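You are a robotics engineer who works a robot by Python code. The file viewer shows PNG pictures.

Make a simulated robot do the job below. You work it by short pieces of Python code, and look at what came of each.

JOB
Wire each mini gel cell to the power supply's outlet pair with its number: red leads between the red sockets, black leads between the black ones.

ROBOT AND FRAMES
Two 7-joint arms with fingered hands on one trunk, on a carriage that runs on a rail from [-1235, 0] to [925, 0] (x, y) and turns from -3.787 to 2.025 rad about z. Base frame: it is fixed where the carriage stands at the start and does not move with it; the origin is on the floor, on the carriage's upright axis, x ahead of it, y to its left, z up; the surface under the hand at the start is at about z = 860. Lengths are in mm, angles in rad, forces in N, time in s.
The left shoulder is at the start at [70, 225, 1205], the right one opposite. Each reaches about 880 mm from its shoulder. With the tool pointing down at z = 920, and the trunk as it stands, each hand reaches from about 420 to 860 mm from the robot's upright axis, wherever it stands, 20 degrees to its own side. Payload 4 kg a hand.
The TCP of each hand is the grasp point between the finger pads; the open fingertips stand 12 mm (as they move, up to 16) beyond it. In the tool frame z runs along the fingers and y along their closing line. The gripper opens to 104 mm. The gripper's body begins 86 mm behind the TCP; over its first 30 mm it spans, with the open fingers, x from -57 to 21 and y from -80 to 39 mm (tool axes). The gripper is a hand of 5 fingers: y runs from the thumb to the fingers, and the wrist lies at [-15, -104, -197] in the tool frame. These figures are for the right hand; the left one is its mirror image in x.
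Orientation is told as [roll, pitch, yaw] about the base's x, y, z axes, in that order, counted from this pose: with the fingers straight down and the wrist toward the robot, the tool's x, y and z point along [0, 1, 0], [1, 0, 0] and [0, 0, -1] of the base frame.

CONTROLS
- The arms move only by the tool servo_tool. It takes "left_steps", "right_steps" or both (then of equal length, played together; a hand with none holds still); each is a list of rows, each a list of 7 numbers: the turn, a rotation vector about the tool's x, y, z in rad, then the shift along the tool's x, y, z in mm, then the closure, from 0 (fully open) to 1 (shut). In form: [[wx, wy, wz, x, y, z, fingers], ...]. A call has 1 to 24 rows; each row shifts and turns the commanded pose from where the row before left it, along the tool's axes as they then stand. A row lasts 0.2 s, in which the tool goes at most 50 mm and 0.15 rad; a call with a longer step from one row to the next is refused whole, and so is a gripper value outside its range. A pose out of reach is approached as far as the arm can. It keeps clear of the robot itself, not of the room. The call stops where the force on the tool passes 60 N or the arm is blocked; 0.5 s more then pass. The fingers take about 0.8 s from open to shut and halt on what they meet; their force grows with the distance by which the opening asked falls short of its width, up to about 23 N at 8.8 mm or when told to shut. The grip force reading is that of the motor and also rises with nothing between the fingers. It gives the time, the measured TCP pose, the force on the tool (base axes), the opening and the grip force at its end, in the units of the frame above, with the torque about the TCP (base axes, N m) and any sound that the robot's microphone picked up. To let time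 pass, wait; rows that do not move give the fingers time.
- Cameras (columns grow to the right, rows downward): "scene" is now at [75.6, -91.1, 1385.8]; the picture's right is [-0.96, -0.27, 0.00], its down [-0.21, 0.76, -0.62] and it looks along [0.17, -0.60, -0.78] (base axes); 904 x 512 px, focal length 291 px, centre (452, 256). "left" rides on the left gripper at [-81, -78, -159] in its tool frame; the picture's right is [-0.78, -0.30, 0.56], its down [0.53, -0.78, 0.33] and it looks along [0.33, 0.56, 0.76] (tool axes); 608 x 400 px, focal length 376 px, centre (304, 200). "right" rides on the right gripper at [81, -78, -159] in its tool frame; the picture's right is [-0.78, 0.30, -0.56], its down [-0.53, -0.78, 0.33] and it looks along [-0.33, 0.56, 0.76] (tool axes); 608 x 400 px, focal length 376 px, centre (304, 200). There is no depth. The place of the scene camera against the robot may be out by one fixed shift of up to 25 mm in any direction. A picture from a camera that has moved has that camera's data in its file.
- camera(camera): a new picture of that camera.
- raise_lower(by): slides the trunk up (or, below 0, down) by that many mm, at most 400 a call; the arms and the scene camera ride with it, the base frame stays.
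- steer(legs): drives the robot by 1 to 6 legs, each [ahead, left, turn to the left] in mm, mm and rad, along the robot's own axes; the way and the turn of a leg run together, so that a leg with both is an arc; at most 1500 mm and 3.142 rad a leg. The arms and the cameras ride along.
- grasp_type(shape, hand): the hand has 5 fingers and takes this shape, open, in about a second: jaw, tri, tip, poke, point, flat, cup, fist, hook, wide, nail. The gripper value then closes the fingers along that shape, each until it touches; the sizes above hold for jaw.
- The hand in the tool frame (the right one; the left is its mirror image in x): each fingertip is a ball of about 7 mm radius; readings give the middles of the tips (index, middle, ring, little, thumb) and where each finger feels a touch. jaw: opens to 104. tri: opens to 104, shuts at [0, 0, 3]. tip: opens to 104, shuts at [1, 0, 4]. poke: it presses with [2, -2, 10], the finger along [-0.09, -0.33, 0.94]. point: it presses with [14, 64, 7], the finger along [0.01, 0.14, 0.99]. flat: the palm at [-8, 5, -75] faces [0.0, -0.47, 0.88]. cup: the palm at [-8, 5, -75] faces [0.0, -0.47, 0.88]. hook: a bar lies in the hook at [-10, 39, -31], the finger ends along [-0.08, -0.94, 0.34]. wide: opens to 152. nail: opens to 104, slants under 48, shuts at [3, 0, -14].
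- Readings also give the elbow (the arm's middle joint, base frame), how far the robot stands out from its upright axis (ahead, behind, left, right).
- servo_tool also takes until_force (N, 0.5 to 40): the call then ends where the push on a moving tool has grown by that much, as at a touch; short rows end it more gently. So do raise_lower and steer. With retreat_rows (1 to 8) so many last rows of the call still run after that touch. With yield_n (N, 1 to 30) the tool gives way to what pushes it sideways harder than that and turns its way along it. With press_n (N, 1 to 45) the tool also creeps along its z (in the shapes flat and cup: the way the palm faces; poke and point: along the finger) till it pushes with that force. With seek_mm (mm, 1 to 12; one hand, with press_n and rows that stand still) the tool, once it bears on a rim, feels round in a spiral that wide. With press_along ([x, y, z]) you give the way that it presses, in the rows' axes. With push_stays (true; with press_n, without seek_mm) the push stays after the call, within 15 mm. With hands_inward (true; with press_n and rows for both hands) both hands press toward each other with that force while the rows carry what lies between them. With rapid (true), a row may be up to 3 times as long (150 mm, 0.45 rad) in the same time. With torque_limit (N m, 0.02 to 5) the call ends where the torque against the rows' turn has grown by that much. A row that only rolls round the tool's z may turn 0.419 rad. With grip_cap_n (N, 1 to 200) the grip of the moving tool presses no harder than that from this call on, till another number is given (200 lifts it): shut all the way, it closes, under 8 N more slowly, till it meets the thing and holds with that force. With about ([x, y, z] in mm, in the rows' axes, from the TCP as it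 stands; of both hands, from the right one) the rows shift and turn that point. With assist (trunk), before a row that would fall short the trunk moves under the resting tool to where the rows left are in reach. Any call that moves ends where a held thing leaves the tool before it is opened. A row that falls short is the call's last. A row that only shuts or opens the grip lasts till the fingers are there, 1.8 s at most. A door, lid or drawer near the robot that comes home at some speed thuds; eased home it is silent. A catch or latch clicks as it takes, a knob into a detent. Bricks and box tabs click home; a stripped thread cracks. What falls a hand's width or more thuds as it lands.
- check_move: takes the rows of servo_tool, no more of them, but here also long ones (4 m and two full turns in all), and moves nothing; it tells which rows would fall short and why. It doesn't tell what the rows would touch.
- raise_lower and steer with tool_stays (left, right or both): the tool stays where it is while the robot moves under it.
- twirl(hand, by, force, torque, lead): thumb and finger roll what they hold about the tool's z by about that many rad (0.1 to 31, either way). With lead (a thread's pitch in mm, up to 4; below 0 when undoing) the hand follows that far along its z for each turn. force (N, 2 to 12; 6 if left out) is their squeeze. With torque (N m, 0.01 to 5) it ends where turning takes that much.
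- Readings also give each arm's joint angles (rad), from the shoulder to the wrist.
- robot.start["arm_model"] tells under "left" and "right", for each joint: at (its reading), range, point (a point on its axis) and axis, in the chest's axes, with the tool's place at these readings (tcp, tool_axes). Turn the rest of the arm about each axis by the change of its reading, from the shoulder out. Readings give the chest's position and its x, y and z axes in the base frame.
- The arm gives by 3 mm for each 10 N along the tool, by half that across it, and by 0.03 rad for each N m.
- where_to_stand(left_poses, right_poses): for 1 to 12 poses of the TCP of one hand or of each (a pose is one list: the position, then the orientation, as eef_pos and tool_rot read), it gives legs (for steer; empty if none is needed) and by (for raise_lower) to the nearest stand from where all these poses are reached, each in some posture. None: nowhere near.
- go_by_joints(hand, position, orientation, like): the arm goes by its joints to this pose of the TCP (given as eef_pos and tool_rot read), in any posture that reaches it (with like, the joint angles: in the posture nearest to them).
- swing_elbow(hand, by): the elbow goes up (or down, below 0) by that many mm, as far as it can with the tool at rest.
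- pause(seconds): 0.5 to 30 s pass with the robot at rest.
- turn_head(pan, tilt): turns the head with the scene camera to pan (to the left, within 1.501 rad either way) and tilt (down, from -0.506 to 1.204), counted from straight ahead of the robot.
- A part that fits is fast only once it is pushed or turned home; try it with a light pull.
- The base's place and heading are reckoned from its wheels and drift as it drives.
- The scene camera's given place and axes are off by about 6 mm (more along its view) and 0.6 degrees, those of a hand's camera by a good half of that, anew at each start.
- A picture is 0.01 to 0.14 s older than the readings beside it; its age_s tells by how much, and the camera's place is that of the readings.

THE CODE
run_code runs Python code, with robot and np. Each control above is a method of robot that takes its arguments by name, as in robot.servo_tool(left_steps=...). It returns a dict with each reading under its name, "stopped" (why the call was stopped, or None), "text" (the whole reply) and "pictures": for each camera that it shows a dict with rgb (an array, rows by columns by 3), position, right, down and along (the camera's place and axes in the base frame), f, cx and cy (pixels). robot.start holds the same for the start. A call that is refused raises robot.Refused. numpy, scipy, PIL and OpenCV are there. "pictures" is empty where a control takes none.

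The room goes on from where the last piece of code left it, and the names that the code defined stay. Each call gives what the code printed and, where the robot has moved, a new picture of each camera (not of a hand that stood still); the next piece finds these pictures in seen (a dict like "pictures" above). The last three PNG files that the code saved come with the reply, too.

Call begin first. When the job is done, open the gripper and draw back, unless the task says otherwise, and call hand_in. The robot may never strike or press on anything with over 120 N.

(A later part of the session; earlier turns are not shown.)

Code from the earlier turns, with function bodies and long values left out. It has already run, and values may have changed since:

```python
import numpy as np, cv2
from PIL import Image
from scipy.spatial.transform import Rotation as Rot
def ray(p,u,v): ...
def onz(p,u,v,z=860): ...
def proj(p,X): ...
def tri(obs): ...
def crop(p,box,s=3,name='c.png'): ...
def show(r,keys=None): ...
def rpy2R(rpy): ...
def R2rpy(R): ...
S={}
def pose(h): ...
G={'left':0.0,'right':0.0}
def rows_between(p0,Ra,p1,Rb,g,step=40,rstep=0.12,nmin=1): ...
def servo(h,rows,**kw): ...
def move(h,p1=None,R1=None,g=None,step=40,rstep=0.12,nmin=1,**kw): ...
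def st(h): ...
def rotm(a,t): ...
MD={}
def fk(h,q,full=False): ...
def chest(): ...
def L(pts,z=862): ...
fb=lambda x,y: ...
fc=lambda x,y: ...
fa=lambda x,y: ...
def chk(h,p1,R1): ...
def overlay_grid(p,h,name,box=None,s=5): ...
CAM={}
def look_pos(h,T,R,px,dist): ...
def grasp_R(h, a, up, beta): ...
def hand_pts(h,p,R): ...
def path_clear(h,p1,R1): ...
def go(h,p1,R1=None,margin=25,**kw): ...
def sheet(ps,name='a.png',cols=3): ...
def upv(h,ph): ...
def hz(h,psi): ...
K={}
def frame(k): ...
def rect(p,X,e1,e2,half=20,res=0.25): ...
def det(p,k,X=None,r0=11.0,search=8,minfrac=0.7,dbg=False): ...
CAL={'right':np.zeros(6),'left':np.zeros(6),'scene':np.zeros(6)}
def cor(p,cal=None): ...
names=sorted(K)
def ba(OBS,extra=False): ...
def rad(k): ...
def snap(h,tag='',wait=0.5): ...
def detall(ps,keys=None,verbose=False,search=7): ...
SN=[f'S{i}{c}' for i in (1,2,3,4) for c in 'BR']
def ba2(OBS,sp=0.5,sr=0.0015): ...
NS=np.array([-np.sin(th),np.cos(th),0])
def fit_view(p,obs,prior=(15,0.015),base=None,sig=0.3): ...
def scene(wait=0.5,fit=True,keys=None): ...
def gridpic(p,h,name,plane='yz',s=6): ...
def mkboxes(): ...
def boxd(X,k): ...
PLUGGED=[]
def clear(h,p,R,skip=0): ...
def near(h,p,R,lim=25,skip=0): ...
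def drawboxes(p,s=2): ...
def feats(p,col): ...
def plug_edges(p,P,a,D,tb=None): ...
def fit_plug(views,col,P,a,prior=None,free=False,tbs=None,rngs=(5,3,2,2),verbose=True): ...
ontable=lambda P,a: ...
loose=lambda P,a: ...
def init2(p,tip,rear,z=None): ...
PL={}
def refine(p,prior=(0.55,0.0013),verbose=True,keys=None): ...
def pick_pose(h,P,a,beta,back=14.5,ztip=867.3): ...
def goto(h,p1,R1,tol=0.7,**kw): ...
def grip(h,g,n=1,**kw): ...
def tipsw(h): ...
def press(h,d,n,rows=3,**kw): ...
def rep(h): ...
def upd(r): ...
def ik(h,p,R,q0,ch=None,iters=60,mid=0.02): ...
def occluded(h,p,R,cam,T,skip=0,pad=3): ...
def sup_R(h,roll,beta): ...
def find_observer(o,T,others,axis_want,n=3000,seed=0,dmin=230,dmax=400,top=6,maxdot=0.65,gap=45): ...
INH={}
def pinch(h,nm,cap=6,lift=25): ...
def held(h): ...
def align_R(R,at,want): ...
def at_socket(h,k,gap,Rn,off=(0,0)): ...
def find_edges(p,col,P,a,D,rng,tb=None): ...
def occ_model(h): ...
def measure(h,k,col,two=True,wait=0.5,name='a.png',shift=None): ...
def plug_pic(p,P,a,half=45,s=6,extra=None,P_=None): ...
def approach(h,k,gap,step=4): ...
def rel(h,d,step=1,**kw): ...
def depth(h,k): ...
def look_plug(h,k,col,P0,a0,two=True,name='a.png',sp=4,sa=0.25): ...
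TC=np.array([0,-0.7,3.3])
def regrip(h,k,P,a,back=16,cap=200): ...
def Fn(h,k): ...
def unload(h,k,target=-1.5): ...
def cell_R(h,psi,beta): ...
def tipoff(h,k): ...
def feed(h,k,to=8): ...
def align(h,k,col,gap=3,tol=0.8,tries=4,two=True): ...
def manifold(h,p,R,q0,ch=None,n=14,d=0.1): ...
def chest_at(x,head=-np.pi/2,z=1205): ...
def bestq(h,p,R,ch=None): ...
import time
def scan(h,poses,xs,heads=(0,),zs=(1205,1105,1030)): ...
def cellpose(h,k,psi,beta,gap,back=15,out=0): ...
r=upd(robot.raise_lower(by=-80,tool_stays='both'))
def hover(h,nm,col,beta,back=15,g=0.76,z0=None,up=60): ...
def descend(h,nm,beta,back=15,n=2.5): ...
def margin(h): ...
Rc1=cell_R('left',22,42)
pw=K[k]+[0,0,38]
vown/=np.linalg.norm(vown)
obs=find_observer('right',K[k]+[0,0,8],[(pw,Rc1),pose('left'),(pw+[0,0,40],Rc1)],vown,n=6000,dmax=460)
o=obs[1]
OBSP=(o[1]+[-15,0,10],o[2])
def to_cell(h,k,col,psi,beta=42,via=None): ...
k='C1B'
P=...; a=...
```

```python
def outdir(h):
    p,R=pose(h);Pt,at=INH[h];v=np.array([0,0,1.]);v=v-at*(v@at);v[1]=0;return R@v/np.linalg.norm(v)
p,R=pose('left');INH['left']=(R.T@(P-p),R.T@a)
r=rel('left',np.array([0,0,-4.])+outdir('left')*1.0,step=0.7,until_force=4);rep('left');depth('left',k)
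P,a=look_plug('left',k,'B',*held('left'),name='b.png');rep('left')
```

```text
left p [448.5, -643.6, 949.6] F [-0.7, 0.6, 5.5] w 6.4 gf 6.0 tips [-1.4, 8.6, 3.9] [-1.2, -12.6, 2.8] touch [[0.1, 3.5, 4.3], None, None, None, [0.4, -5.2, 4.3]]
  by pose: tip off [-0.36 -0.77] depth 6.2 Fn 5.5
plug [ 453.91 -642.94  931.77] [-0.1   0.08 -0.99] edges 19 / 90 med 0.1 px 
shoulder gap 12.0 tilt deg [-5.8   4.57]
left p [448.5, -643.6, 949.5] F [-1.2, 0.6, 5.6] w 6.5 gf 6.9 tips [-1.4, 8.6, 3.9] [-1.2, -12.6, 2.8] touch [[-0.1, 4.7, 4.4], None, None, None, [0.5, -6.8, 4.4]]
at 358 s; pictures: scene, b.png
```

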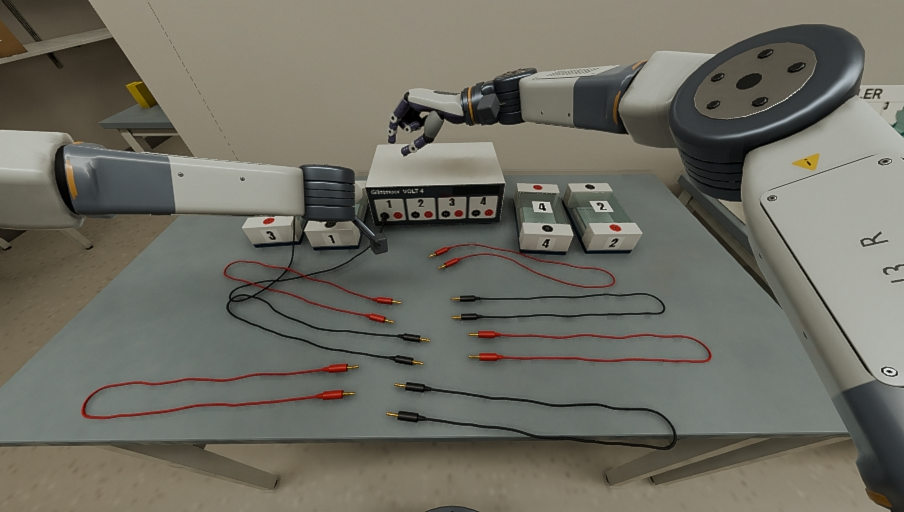

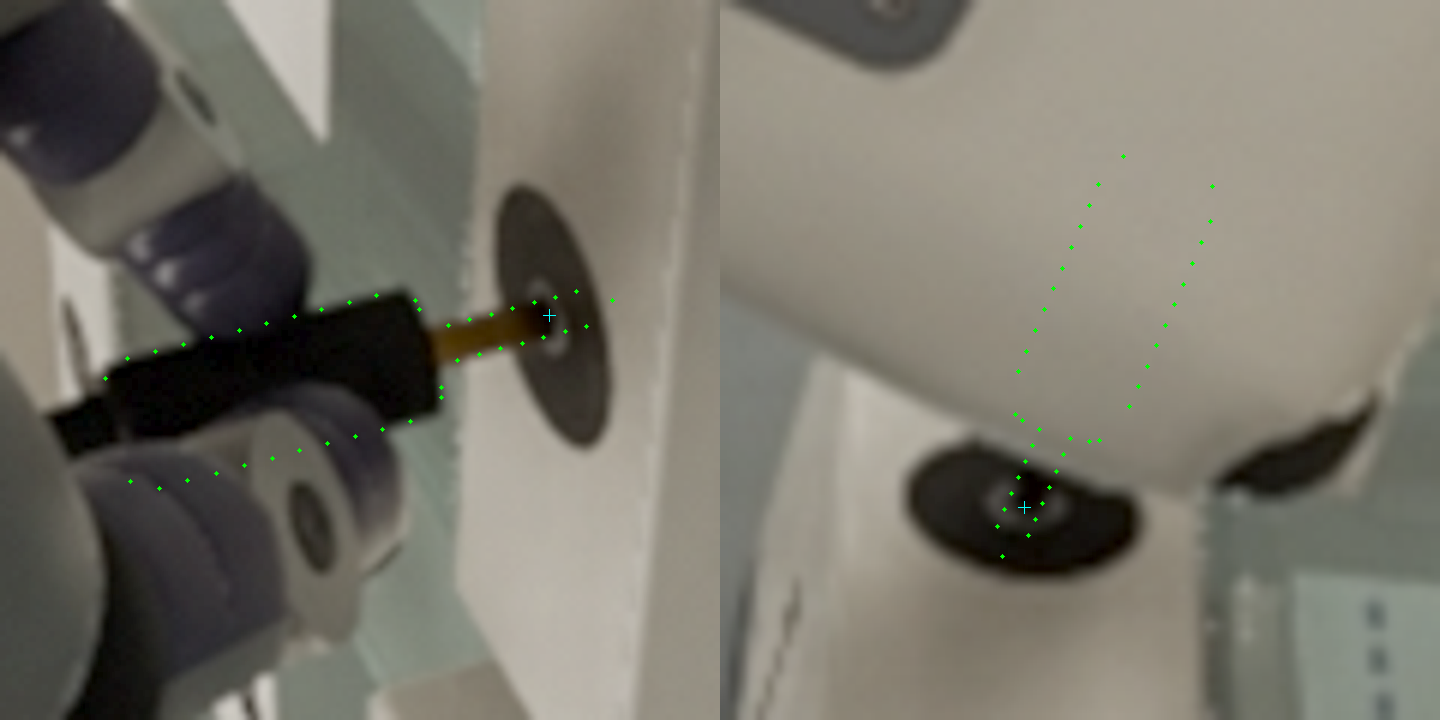

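```python
def release_look(h,k,col,g=0.8,two=False):
    n=frame(k)[2];upd(robot.pause(seconds=0.5));f=Fn(h,k)
    P,a=held(h)
    if f>1.5:rel(h,n*(f-0.5)*0.25,step=1)
    grip(h,g);rep(h)
    a=0.5*a-0.5*n;a/=np.linalg.norm(a);P=K[k]-a*((P-K[k])@n)
    return look_plug(h,k,col,P,a,two=two,name='b.png',sa=0.08)
def push_home(h,k,fmax=21):
    e1,e2,n=frame(k);snapped=False
    P,a=held(h);c=P-a*16-K[k];lat=c-n*(c@n)
    rel(h,-lat*0.7-n*1.5,step=1)
    for i in range(14):
        r=rel(h,-n*2.1,step=0.7,until_force=8);F=np.array(S[h+'_wrist_force']);P,a=held(h)
        print('   gap',round((P-K[k])@n,1),'F',round(F@n,1),'lat',np.array([F@e1,F@e2]),'gf',S[h+'_finger_force'])
        if 'snap' in r['text']:snapped=True
        if r['stopped'] and 'left the tool' in r['stopped']:break
        if snapped and F@n>8:break
        if F@n>fmax:break
    return snapped
p,R=pose('left');INH['left']=(R.T@(P-p),R.T@a)
P,a=release_look('left',k,'B')
gap=(P-K[k])@frame(k)[2]
if gap<14.5 and -a@frame(k)[2]>0.98:
    regrip('left',k,P,a)
    ok=push_home('left',k);print('snapped',ok)
```

```text
left p [448.9, -642.0, 947.5] F [-0.5, -0.2, -0.7] w 19.8 gf 0.0 tips [-0.5, 17.8, 4.0] [-0.5, -18.4, 3.1] touch None
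plug [ 452.67 -642.05  932.46] [-0.01 -0.   -1.  ] edges 32 / 45 med 0.09 px 
shoulder gap 12.7 tilt deg [-0.47 -0.1 ]
centre err [-1.53  0.53  0.67]
left p [451.5, -642.5, 950.0] F [-0.4, 0.4, 1.0] w 6.9 gf 7.1 tips [-1.3, 9.2, 4.3] [-0.2, -12.4, 3.0] touch [[-1.0, 5.3, 4.5], None, None, None, [-0.4, -7.7, 3.8]]
left p [451.6, -642.8, 949.9] F [-0.4, -1.4, -0.1] w 6.4 gf 23.2 tips [-0.3, 8.0, 4.7] [0.9, -11.7, 1.6] touch [[-0.9, 5.2, 3.5], None, None, None, [-0.1, -7.5, 1.8]]
   gap 9.9 F 5.2 lat [-0.6 -0.1] gf 23.4
   gap 7.5 F 2.5 lat [-1.3 -1.7] gf 22.8
   gap 6.1 F 4.2 lat [-1.5 -2.3] gf 22.8
   gap 5.0 F 5.3 lat [-2. -2.] gf 23.4
   gap 4.2 F 6.9 lat [-0.8 -3. ] gf 22.3
   gap 3.6 F 9.9 lat [-0.4 -0.5] gf 23.1
SOUND heard: snap
   gap -0.5 F 8.2 lat [-1.1 -1.8] gf 22.9
snapped True
at 374 s; pictures: scene, left, b.png
```

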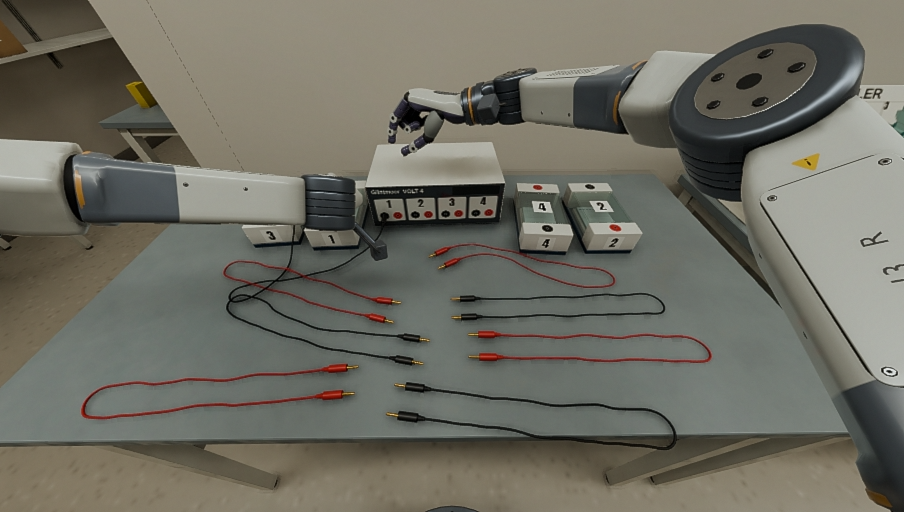

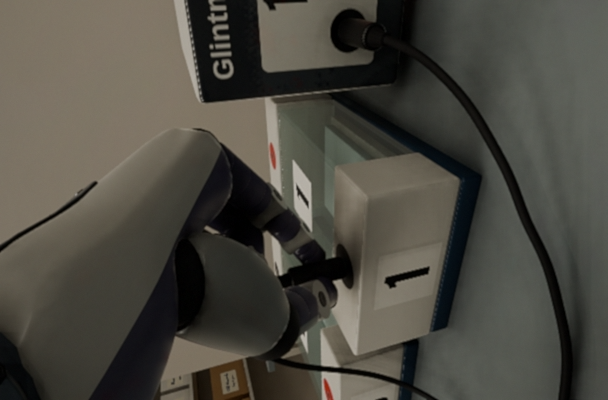

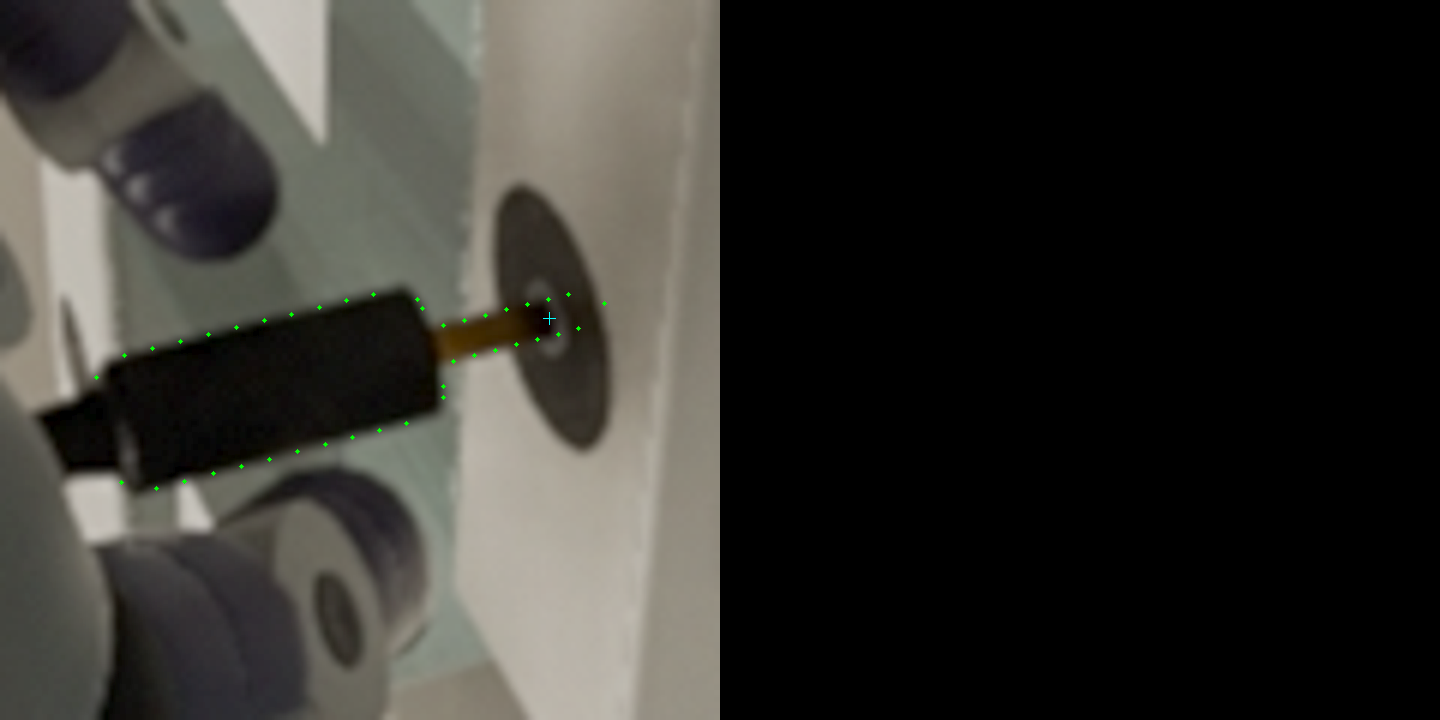

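```python
def unload(h,k,target=-1.2):
    n=frame(k)[2];out=[]
    for i in range(8):
        upd(robot.pause(seconds=0.5));f=Fn(h,k);out.append((round(f,1),round((pose(h)[0]-K[k])@n,1)))
        if f<target+0.7:break
        rel(h,n*min(3,max(0.6,(f-target)*0.28)),step=1)
    print('unload',[(float(a),float(b)) for a,b in out])
def finish(h,k,col,g=0.8):
    unload(h,k);grip(h,g);n=frame(k)[2];u=-outdir(h)
    rel(h,u*18+n*10,step=6)
    if k not in PLUGGED:PLUGGED.append(k)
    v=refine(snap(h),verbose=False);Image.fromarray(plug_pic(v,K[k],-n,half=70,s=5)).save('f.png')
finish('left','C1B','B')
print(path_clear('left',pose('left')[0]+[-15,60,60],pose('left')[1]))
go('left',pose('left')[0]+[-15,60,60],margin=3,step=15)
go('right',[100,-620,1120],rpy2R([-0.3,-0.3,-0.9]))
ps=scene()
```

```text
unload [(7.6, 16.9), (5.6, 17.1), (2.8, 16.9), (2.5, 17.0), (0.6, 17.2), (-0.4, 19.4), (-0.1, 19.4), (0.2, 19.1)]
(8, 'plugC1B', 1, np.float64(0.0))
NOT MOVED right hand would fall short: row 4, 5 (row 4: joint 3, 5 at its end (1 is at the shoulder); short by 29.0 mm and 0.122 rad; another posture of the arm reaches the last pose; with assist the robot looks for a place from which the rows are in reach)
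scene fit 14 0.14 [ 0.04  0.29 -0.85]
at 390 s; pictures: scene, left, f.png
```

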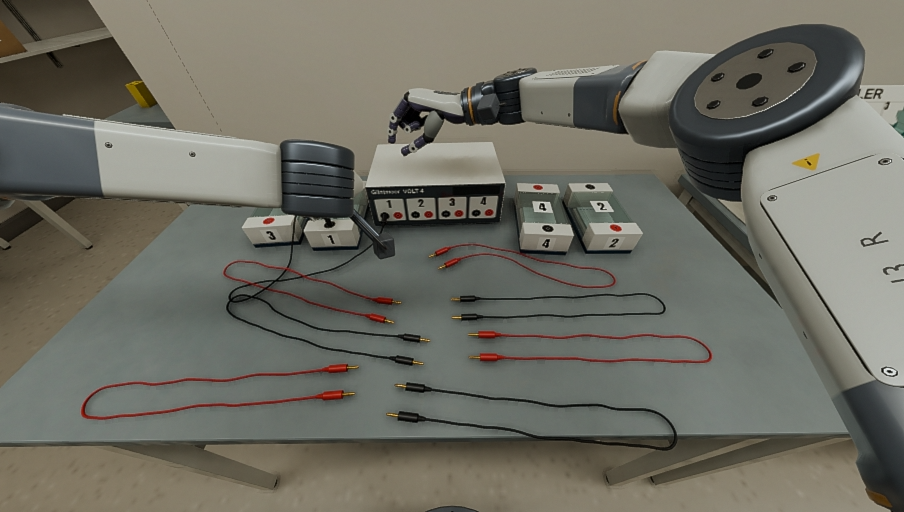

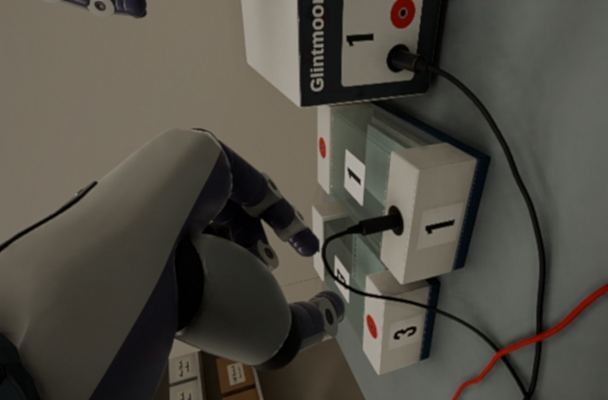

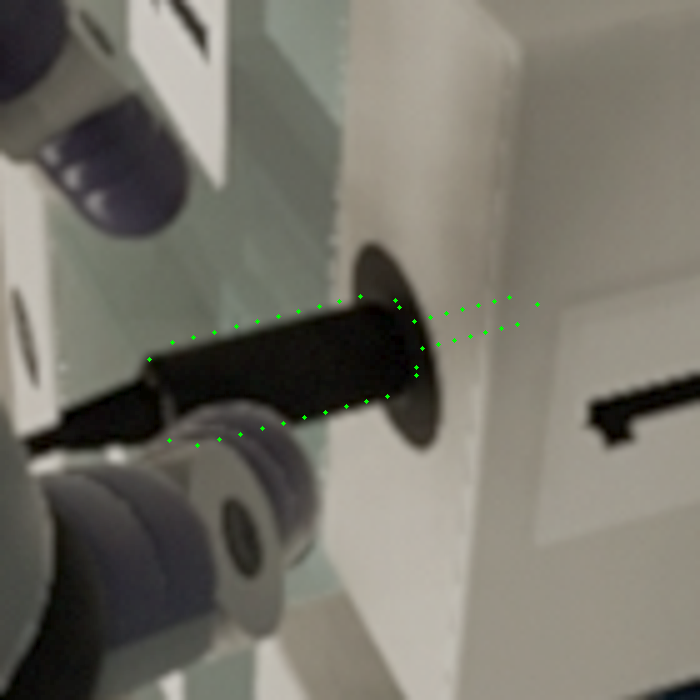

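```python
def unload(h,k,target=0.3):
    n=frame(k)[2];out=[]
    for i in range(6):
        upd(robot.pause(seconds=0.5));f=Fn(h,k);out.append((round(f,1),round((pose(h)[0]-K[k])@n,1)))
        if f<target+1.2:break
        rel(h,n*min(3,max(0.6,(f-target)*0.3)),step=1)
    print('unload',[(float(a),float(b)) for a,b in out])
def byj(h,p,R,like=None):
    kw={} if like is None else {'like':[float(x) for x in like]}
    r=upd(robot.go_by_joints(hand=h,position=[float(x) for x in p],orientation=[float(x) for x in R2rpy(R)],**kw))
    if r['stopped']:print('STOP',r['stopped'])
    return r
RN=rpy2R([0,0,-np.pi/2])
go('right',pose('right')[0]+[-120,0,60])
byj('right',[-50,-550,1150],RN,[1.8,1.0,-1.5,2.0,-1.8,1.4,-2.2]);st('right')
go('left',[400,-500,1020],grasp_R('left',[-1,0.1,0],[0,0,1],np.radians(25)));st('left')
pl=refine(snap('left'));ps=scene()
```

```text
right [-49.0, -548.7, 1150.7] [0.003, 0.001, -1.572] F [-0.9, 0.0, 0.3] w 16.8 gf 0.1 q [1.967, 0.953, -1.403, 1.817, -1.714, 1.566, -2.295] elb [-293.6, -260.7, 1215.9]
left [401.3, -498.6, 1022.0] [-0.437, 0.001, -1.67] F [-0.6, 0.0, -0.1] w 20.4 gf 0.1 q [1.871, 1.271, -1.691, 2.15, -1.644, 0.932, -2.133] elb [744.2, -191.7, 1165.2]
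view 84 ['C1R', 'C3B', 'S1R', 'S2B', 'S2R', 'S3B', 'S3R', 'S4B', 'S4R'] d [ 0.28  0.21 -0.46  0.54  0.58  2.04] 0.2
scene fit 13 0.08 [ 0.26  0.41 -1.06]
at 399 s; pictures: scene, right, left
```

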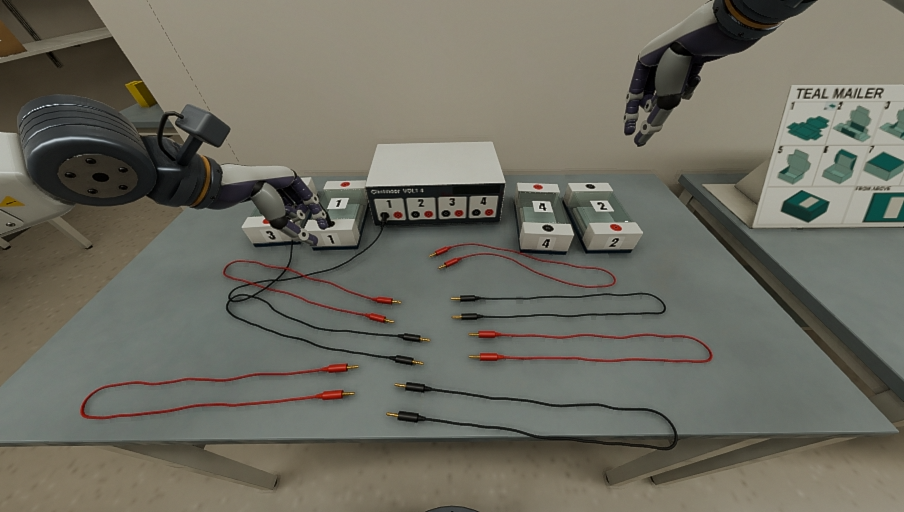

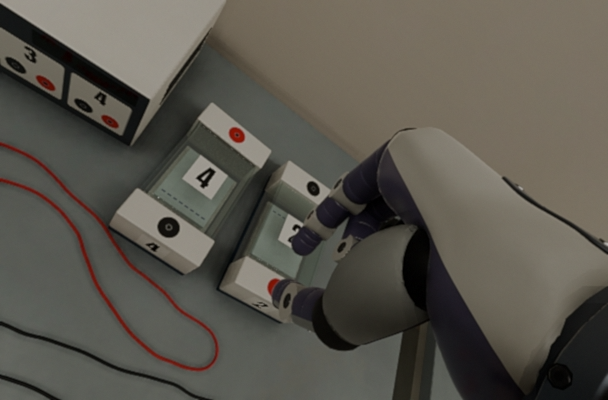

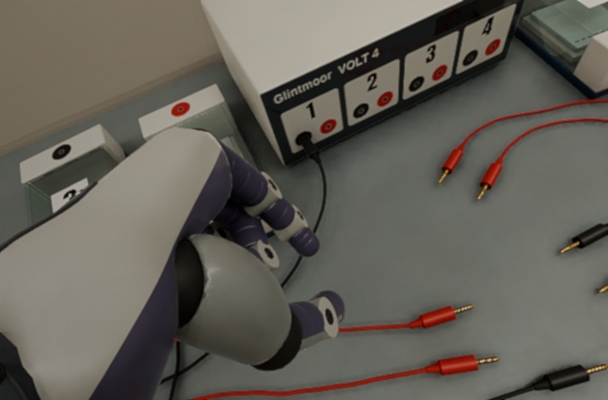

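```python
def offsets(v,keys=None):
    return {k:np.round(d[1],1).tolist() for k in (keys or names) if k not in PLUGGED for d in [det(v,k,r0=rad(k))] if d}
print(offsets(refine(pl,keys=SN)));print(offsets(ps))
for nm,tip,rear in [('a',(473,306),(420,323)),('b',(499,359),(440,368))]:
    P,a=init2(pl,tip,rear);PL[nm]=fit_plug([pl],'R',P,a,ontable)
sheet([plug_pic(pl,*PL['a']),plug_pic(pl,*PL['b'])],cols=2)
for roll in (-20,-12,-5):
    R=sup_R('left',roll,40);print(roll,near('left',K['S1R']+NS*15-R@TC,R,lim=40))
R=sup_R('left',-12,40)
poses=[pick_pose('left',*PL['a'],40),pick_pose('left',*PL['b'],42),(K['S1R']+NS*25,R),cellpose('left','C1R',65,42,10)]
scan('left',poses,(200,280,360,440),zs=(1205,1128))
for p_,R_ in poses:print(chk('left',p_,R_)[:100])
```

```text
view 84 ['S1R', 'S2B', 'S2R', 'S3B', 'S3R', 'S4B', 'S4R'] d [ 0.22  0.12 -0.31  0.04  1.17  0.98] 0.04
{'C1R': [0.1, 2.1], 'C3B': [-0.3, 0.7], 'S1R': [0.0, -0.1], 'S2B': [-0.0, -0.0], 'S2R': [-0.1, 0.0], 'S3B': [-0.0, 0.0], 'S3R': [0.1, 0.0], 'S4B': [0.1, 0.0], 'S4R': [0.1, 0.0]}
{'C1R': [-0.2, 1.5], 'C2B': [-0.1, 0.0], 'C2R': [0.1, 0.0], 'C4B': [0.1, 0.2], 'C4R': [0.0, 0.0], 'S1R': [-0.1, 0.1], 'S2B': [-0.1, 0.3], 'S2R': [-0.2, -0.1], 'S3B': [0.0, 0.3], 'S3R': [-0.0, -0.1], 'S4B': [-0.1, 0.2], 'S4R': [-0.1, -0.1]}
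plug [ 308.25 -480.48  865.74] [-0.99  0.15  0.  ] edges 43 / 43 med 0.13 px 
plug [ 315.73 -440.89  865.69] [-0.96  0.28 -0.  ] edges 43 / 43 med 0.17 px 
-20 {'supply': (7, 1), 'table': (27, 1), 'plugS1B': (4, 0)}
-12 {'supply': (7, 1), 'table': (29, 1), 'plugS1B': (3, 0)}
-5 {'supply': (7, 1), 'table': (31, 1), 'plugS1B': (2, 0)}
   z 1205 dh 0 [' 0.50  0.47  0.29  0.17', ' 0.32  0.45  0.23  0.26', ' 0.19  0.30 -1.00  0.29', ' 0.11  0.19 -1.00  0.28']
   z 1128 dh 0 [' 0.38  0.35  0.25 -1.00', ' 0.37  0.32  0.21  0.07', ' 0.34  0.36  0.04  0.15', ' 0.27  0.33 -1.00  0.12']
every row is in reach
left fingertips at the last pose, as now bent (base frame): [[319.0, -501.0, 8
every row is in reach
left fingertips at the last pose, as now bent (base frame): [[324.0, -463.0, 8
every row is in reach
left fingertips at the last pose, as now bent (base frame): [[336.0, -674.0, 9
left hand would fall short: row 8 (row 8: joint 3, 7 at its end (1 is at the shoulder); short by 41.
at 399 s; pictures: scene, a.png
```

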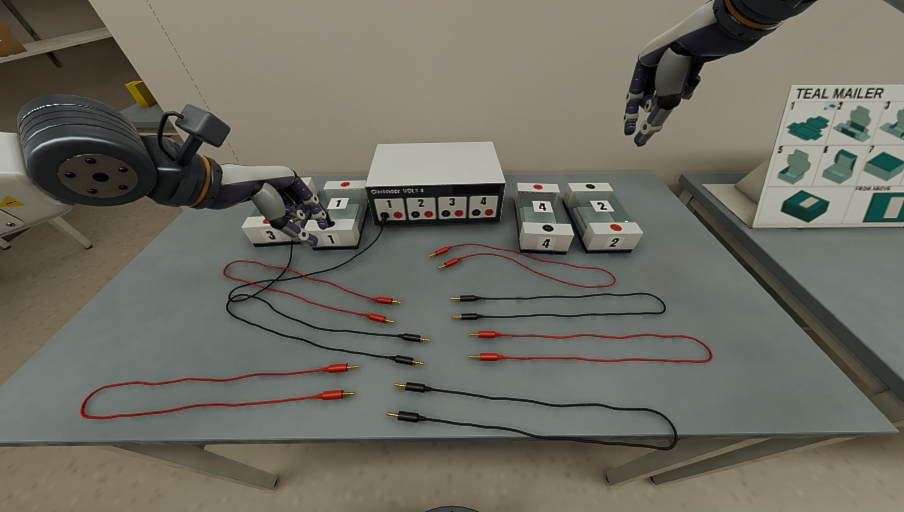

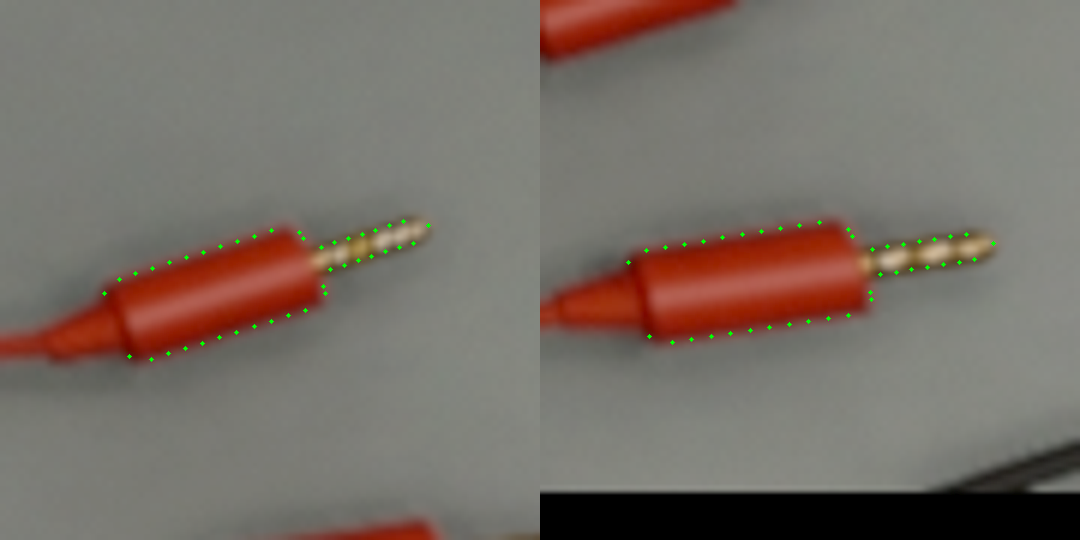

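```python
for kk in ('C1R','C1B'):K[kk]=K[kk]+[0,1.7,0]
mkboxes()
r=upd(robot.raise_lower(by=75,tool_stays='left'));print(r['stopped'],S['chest position'])
def plan_obs(o,k,Rw,extra=(),n=5000,dmax=450,top=8,**kw):
    h='left' if o=='right' else 'right';nn=frame(k)[2];pw=K[k]+nn*36
    v=Rw@CAM[h][0];v-=nn*(v@nn);v/=np.linalg.norm(v)
    obs=find_observer(o,K[k]+nn*8,[(pw,Rw),(pw-nn*20,Rw),(pw+nn*40+[0,0,15],Rw)]+list(extra),v,n=n,dmax=dmax,top=top,**kw)
    for i,ob in enumerate(obs):print(i,round(ob[0]),ob[1],R2rpy(ob[2]),'v',ob[3],'vn',round(ob[3]@nn,2),ob[4],ob[5],round(ob[6],2),chk(o,ob[1],ob[2])[:22],path_clear(o,ob[1],ob[2])[:2])
    return obs
k='S1R';Rw=sup_R('left',-10,40)
obs=plan_obs('right',k,Rw,extra=[pick_pose('left',*PL['a'],40)])
```

```text
None [202.1, -0.6, 1202.5]
[5000 2456   93   29   29    0]
0 522 [ 284.6  -613.22 1134.63] [-0.66  0.05 -0.61] v [ 0.01 -0.62 -0.78] vn -0.62 [117.6 182. ] [ 1.99  0.1  -1.77  1.52 -1.98  1.14 -2.75] 0.25 every row is in reach
 (38, 'other')
1 526 [ 294.67 -584.56 1132.14] [-0.37 -0.16 -1.03] v [-0.09 -0.6  -0.79] vn -0.6 [148.24 233.9 ] [ 1.96  0.1  -1.71  1.6  -2.06  1.29 -2.16] 0.5 every row is in reach
 (2, 'other')
2 538 [  62.63 -657.16 1004.5 ] [-0.69 -0.88 -0.07] v [ 0.84 -0.49 -0.22] vn -0.52 [ 64.9  153.06] [ 1.12  0.92 -1.44  1.54 -2.69 -0.46 -2.74] 0.18 every row is in reach
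 (47, 'supply')
3 542 [ 316.63 -614.7  1147.66] [-0.29 -0.29 -0.94] v [-0.08 -0.56 -0.82] vn -0.56 [125.04 315.11] [ 1.91  0.13 -1.68  1.56 -2.16  1.11 -2.17] 0.53 every row is in reach
 (20, 'other')
4 549 [ 310.84 -585.99 1164.93] [-0.44 -0.27 -0.9 ] v [-0.09 -0.61 -0.79] vn -0.61 [103.61 281.75] [ 2.    0.11 -1.7   1.65 -2.16  1.23 -2.16] 0.51 every row is in reach
 (11, 'other')
5 556 [ 250.07 -597.58 1183.77] [-0.78  0.24 -0.95] v [-0.07 -0.56 -0.83] vn -0.55 [114.68  55.61] [ 2.1  -0.06 -1.78  1.31 -1.8   1.51 -2.78] 0.22 every row is in reach
 (21, 'other')
6 560 [ 246.93 -598.69 1163.47] [-0.66  0.26 -0.94] v [-0.06 -0.54 -0.84] vn -0.54 [148.22  78.51] [ 2.04 -0.02 -1.75  1.3  -1.77  1.49 -2.77] 0.23 every row is in reach
 (31, 'other')
7 562 [ 274.31 -543.03 1122.42] [ 0.25 -0.32 -1.95] v [-0.09 -0.57 -0.82] vn -0.56 [156.49 267.37] [ 1.98  0.1  -1.75  1.85 -2.16  1.63 -0.97] 0.38 every row is in reach
 (22, 'other')
at 401 s; pictures: scene, right
```

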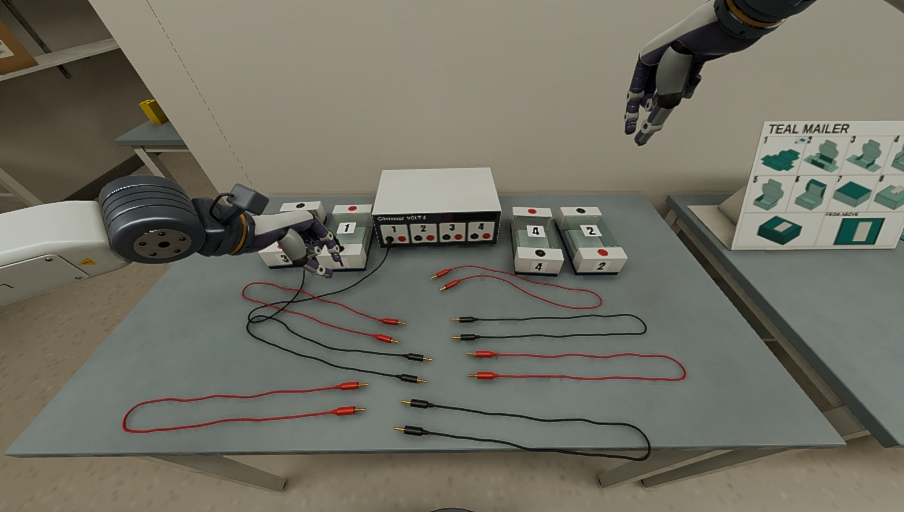

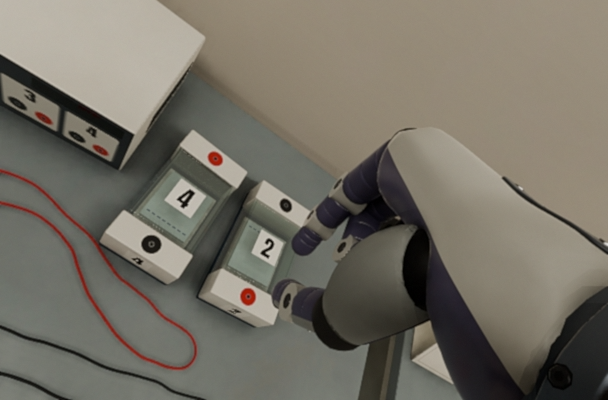

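```python
INHV={}
def tool_from_view(v):
    h=v['h'];c,Rc=CAM[h];cal=CAL[h]
    Rm=Rc@Rot.from_rotvec(cal[3:6]).as_matrix();cm=c+Rc@cal[:3]
    R=np.array([v['right'],v['down'],v['along']]).T@Rm.T
    return v['position']-R@cm,R
def measure(h,k,col,two=True,wait=0.5,name='a.png'):
    o='left' if h=='right' else 'right'
    vs=[refine(snap(h,wait=wait),verbose=False)]
    if two:vs.append(refine(snap(o,wait=0),verbose=False))
    for v in vs:v['occ']=occ_model(h)
    pv,Rv=tool_from_view(vs[0])
    if INHV.get(h) is not None: Pt,at=INHV[h];sp,sa=np.array([1.0,0.6,1.0]),np.array([0.05,0.03,0.05])
    else: Pt,at=INH[h];sp,sa=np.array([2.5,1.2,2.5]),np.array([0.15,0.08,0.15])
    P0,a0=pv+Rv@Pt,Rv@at
    prior=lambda P,a:np.r_[Rv.T@(P-P0)/sp,Rv.T@(a-a0)/sa]
    P,a=fit_plug(vs,col,P0,a0,prior,tbs=[np.r_[1.5,3,np.arange(4.5,26,2.5)]]*len(vs),rngs=(5,3,2,2))
    INHV[h]=(Rv.T@(P-pv),Rv.T@a)
    p,R=pose(h);INH[h]=(R.T@(P-p),R.T@a)
    e1,e2,n=frame(k);tip=P+a*18-K[k]
    print('in hand',*INHV[h],'| tip off',np.array([tip@e1,tip@e2]),'gap',round(tip@n,1),'tilt deg',np.degrees([a@e1,a@e2]))
    sheet([plug_pic(v,P+a*12,a,half=hf,s=s,extra=[K[k]],P_=P) for v,hf,s in zip(vs,(60,40),(6,9))],name,cols=2)
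    return P,a
_pinch=pinch
def pinch(h,nm,cap=6,lift=30):
    INHV[h]=None;_pinch(h,nm,cap,lift)
    t=S.get(h+'_touch');return bool(t and t[0] and t[4])
def to_supply(h,k,col,roll,beta=40,via=None,far=45):
    p1,R1=at_socket(h,k,far,sup_R(h,roll,beta));p1=p1+[0,0,15]
    p,R=pose(h)
    if p[2]<925:rel(h,[0,0,925-p[2]],step=14)
    for v in (via or []):
        r=go(h,v[0],R1 if v[1] is None else v[1],margin=10,step=15,rstep=0.08)
        if r is None or r['stopped']:return False
    r=go(h,p1,R1,margin=8,step=15,rstep=0.08);rep(h)
    if r is None or r['stopped']:return False
    p1,R1=at_socket(h,k,12,R1);r=go(h,p1,R1,margin=0,step=8)
    if r is None or r['stopped']:return False
    measure(h,k,col);st(h);print('margin',margin(h));return True
o=obs[2];go('right',[20,-600,1120],rpy2R([-0.3,-0.3,-0.9]));go('right',o[1],o[2]);st('right')
if hover('left','a','R',40) is not None:
    descend('left','a',40)
    if pinch('left','a'): to_supply('left','S1R','R',-10)
```

```text
right [63.0, -658.9, 1005.0] [-0.693, -0.879, -0.076] F [-0.8, -0.3, 0.0] w 16.8 gf 0.0 q [1.227, 0.918, -1.606, 1.532, -2.485, -0.496, -2.889] elb [-285.9, -276.5, 1128.8]
clear {'table': (13, 7)}
view 86 ['S1R', 'S2B', 'S2R', 'S3B'] d [-0.46  0.15  0.43 -0.15 -0.46 -1.5 ] 0.09
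plug [ 308.26 -480.55  865.74] [-0.99  0.15  0.  ] edges 31 / 43 med 0.06 px 
left p [324.2, -483.1, 872.2] F [0.4, 0.2, 3.9] w 22.8 gf 0.1 tips [0.0, 19.7, 3.8] [-0.7, -20.2, 3.9] touch [None, None, None, None, [4.4, -21.4, 11.9]]
want [ 325.19 -483.09  872.47]
left p [325.2, -482.6, 871.7] F [-1.2, 0.2, 2.1] w 8.2 gf 3.0 tips [-1.2, 9.6, 4.6] [-1.5, -12.0, 3.0] touch [[0.1, 5.3, 4.5], None, None, None, [1.1, -7.8, 6.3]]
in hand [-9.17 -1.25 15.57] [-0.76  0.    0.64]
left p [324.1, -483.0, 901.3] F [-1.1, 0.5, -0.4] w 8.1 gf 3.0 tips [-1.2, 9.6, 4.6] [-1.5, -12.0, 3.0] touch [[0.0, 5.6, 5.6], None, None, None, [0.5, -6.5, 4.3]]
NOT MOVED left hand would fall short: row 4, 5, 6 (row 4: joint 5 at its end (1 is at the shoulder); short by 16.0 mm and 0.227 rad; another posture of the arm reaches the last pose; with assist the robot looks for a place from which the rows are in reach)
left p [323.5, -483.3, 925.1] F [0.0, -1.1, -0.8] w 8.2 gf 3.1 tips [-1.2, 9.6, 4.6] [-0.8, -12.2, 2.7] touch [[0.1, 5.0, 5.6], None, None, None, [-1.0, -6.7, 3.6]]
at 419 s; pictures: scene, right, left, h.png
```

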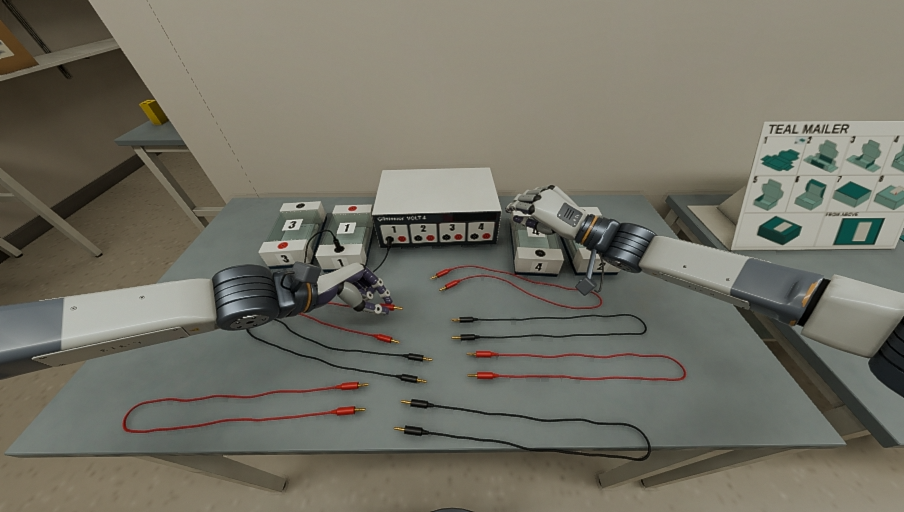

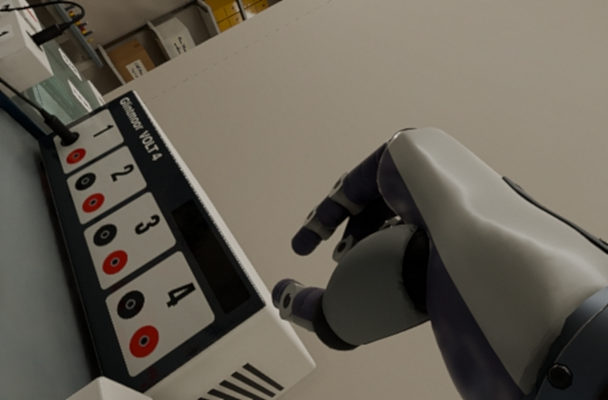

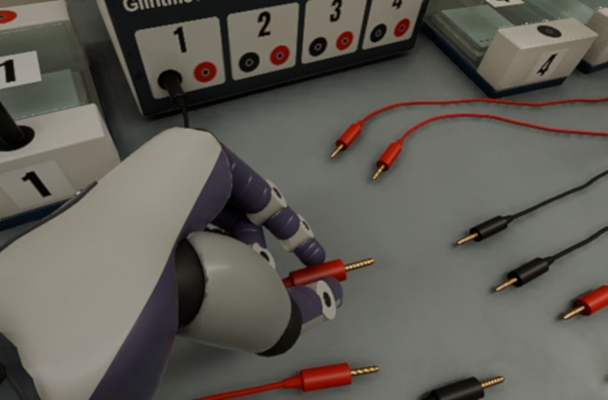

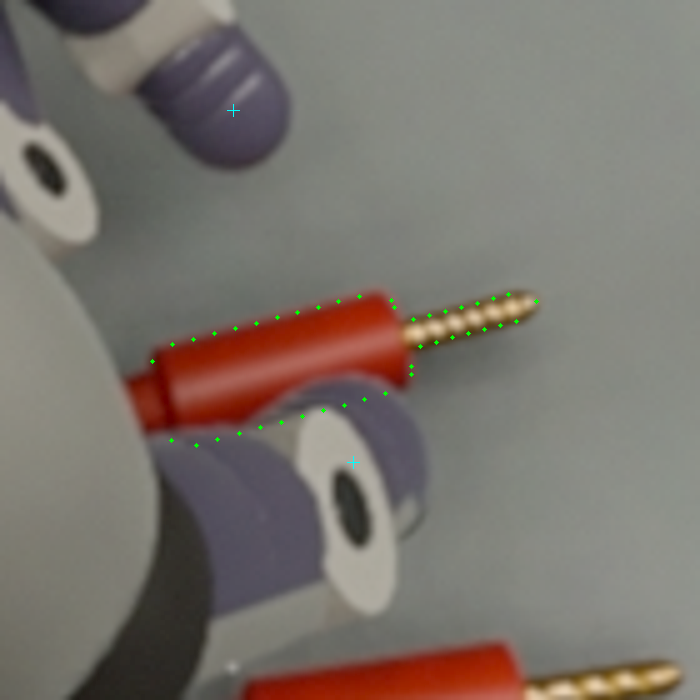

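```python
def sim_path(h,wps,q0=None,ch=None,n=6):
    q=np.array(S[h+'_joint angles']) if q0 is None else q0;worst=9;cl=1e9;sing=9;low=1e9
    for (pa,Ra),(pb,Rb) in zip(wps[:-1],wps[1:]):
        rv=Rot.from_matrix(Ra.T@Rb).as_rotvec()
        for t in np.linspace(0,1,n+1)[1:]:
            p=pa+(pb-pa)*t;R=Ra@Rot.from_rotvec(rv*t).as_matrix()
            q,err,mar,pts=ik(h,p,R,q,ch,iters=14,mid=0.01)
            if err>0.005:return -1,0,q
            worst=min(worst,mar,abs(q[5])+0.05)
            cl=min(cl,min(v[0] for v in clear(h,p,R).values()))
    return worst,cl,q
def multi_rows(h,wps,step=60,rstep=0.2):
    rows=[]
    for (pa,Ra),(pb,Rb) in zip(wps[:-1],wps[1:]):rows+=rows_between(pa,Ra,pb,Rb,G[h],step,rstep)
    return rows
def plan_via(h,p1,R1,margin=10,n=60,seed=0,good=0.2):
    p,R=pose(h);rng=np.random.default_rng(seed);p1=np.array(p1,float)
    w,cl,q=sim_path(h,[(p,R),(p1,R1)],n=10)
    endcl=min(min(v[0] for v in clear(h,*x).values()) for x in [(p,R),(p1,R1)]);need=min(margin,endcl)
    cands=[(min(w,0.3)+0.06,[])] if cl>=need else []
    if not cands or w<good:
        Rm=R@Rot.from_rotvec(Rot.from_matrix(R.T@R1).as_rotvec()/2).as_matrix()
        for i in range(n):
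            d=rng.normal(size=3)*0.3;pv=(p+p1)/2+rng.normal(size=3)*[30,30,0]+[0,0,rng.uniform(0,50)]
            v=(pv,Rot.from_rotvec(d).as_matrix()@Rm)
            w2,cl2,q=sim_path(h,[(p,R),v,(p1,R1)],n=5)
            if w2>0 and cl2>=need:cands.append((min(w2,0.3)-0.08*np.linalg.norm(d),[v]))
    cands.sort(key=lambda c:-c[0])
    for sc,v in cands[:8]:
        wps=[(p,R)]+v+[(p1,R1)]
        t=robot.check_move(**{h+'_steps':multi_rows(h,wps,80,0.25)})['text']
        if t.startswith('every'):
            print('path score',round(sc,2),'via',[(a,R2rpy(b)) for a,b in v]);return v
    print('NO PATH',len(cands),t[:200] if cands else (w,cl));return None
def travel(h,p1,R1,margin=10,step=15,rstep=0.08):
    v=plan_via(h,p1,R1,margin)
    if v is None:return None
    for pv,Rv in v+[(np.array(p1,float),R1)]:
        c=path_clear(h,pv,Rv)
        if c[0]<min(0,margin): print('NOT MOVED',c);return None
        r=move(h,pv,Rv,step=step,rstep=rstep)
        if r['stopped']:return None
    return r
def to_supply(h,k,col,roll,beta=40,far=45):
    p1,R1=at_socket(h,k,far,sup_R(h,roll,beta));p1=p1+[0,0,15]
    p,R=pose(h)
    if p[2]<920:rel(h,[0,0,925-p[2]],step=14)
    r=travel(h,p1,R1,margin=20);rep(h)
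    if r is None:return False
    p1,R1=at_socket(h,k,12,R1);r=go(h,p1,R1,margin=0,step=8)
    if r is None or r['stopped']:return False
    measure(h,k,col);st(h);print('margin',margin(h));return True
t0=time.time();to_supply('left','S1R','R',-10);print(time.time()-t0)
```

```text
path score 0.17 via [(array([ 345.19, -569.96,  934.12]), array([-0.24, -0.08, -0.63]))]
left p [315.8, -618.2, 921.5] F [0.1, -0.1, -0.7] w 9.4 gf 3.0 tips [-1.2, 9.6, 4.6] [-0.6, -10.5, 1.2] touch [[0.2, 5.0, 5.1], None, None, None, [-0.5, -5.3, 4.4]]
plug [ 317.57 -664.02  900.88] [-0.06 -0.99  0.11] edges 56 / 90 med 0.29 px 
in hand [-9.76 -1.02 13.74] [-0.83 -0.08  0.55] | tip off [-1.4   3.37] gap 14.8 tilt deg [-5.37  6.34]
left [316.6, -647.8, 904.6] [-0.704, -0.173, 0.042] F [-0.7, 0.2, -0.3] w 9.4 gf 3.2 q [1.518, 0.117, -2.077, 1.375, -2.293, 1.799, 0.047] elb [448.0, -413.1, 1181.4]
margin (np.float64(0.21), 6, np.float64(1.799))
29.036123991012573
at 427 s; pictures: scene, left, a.png
```

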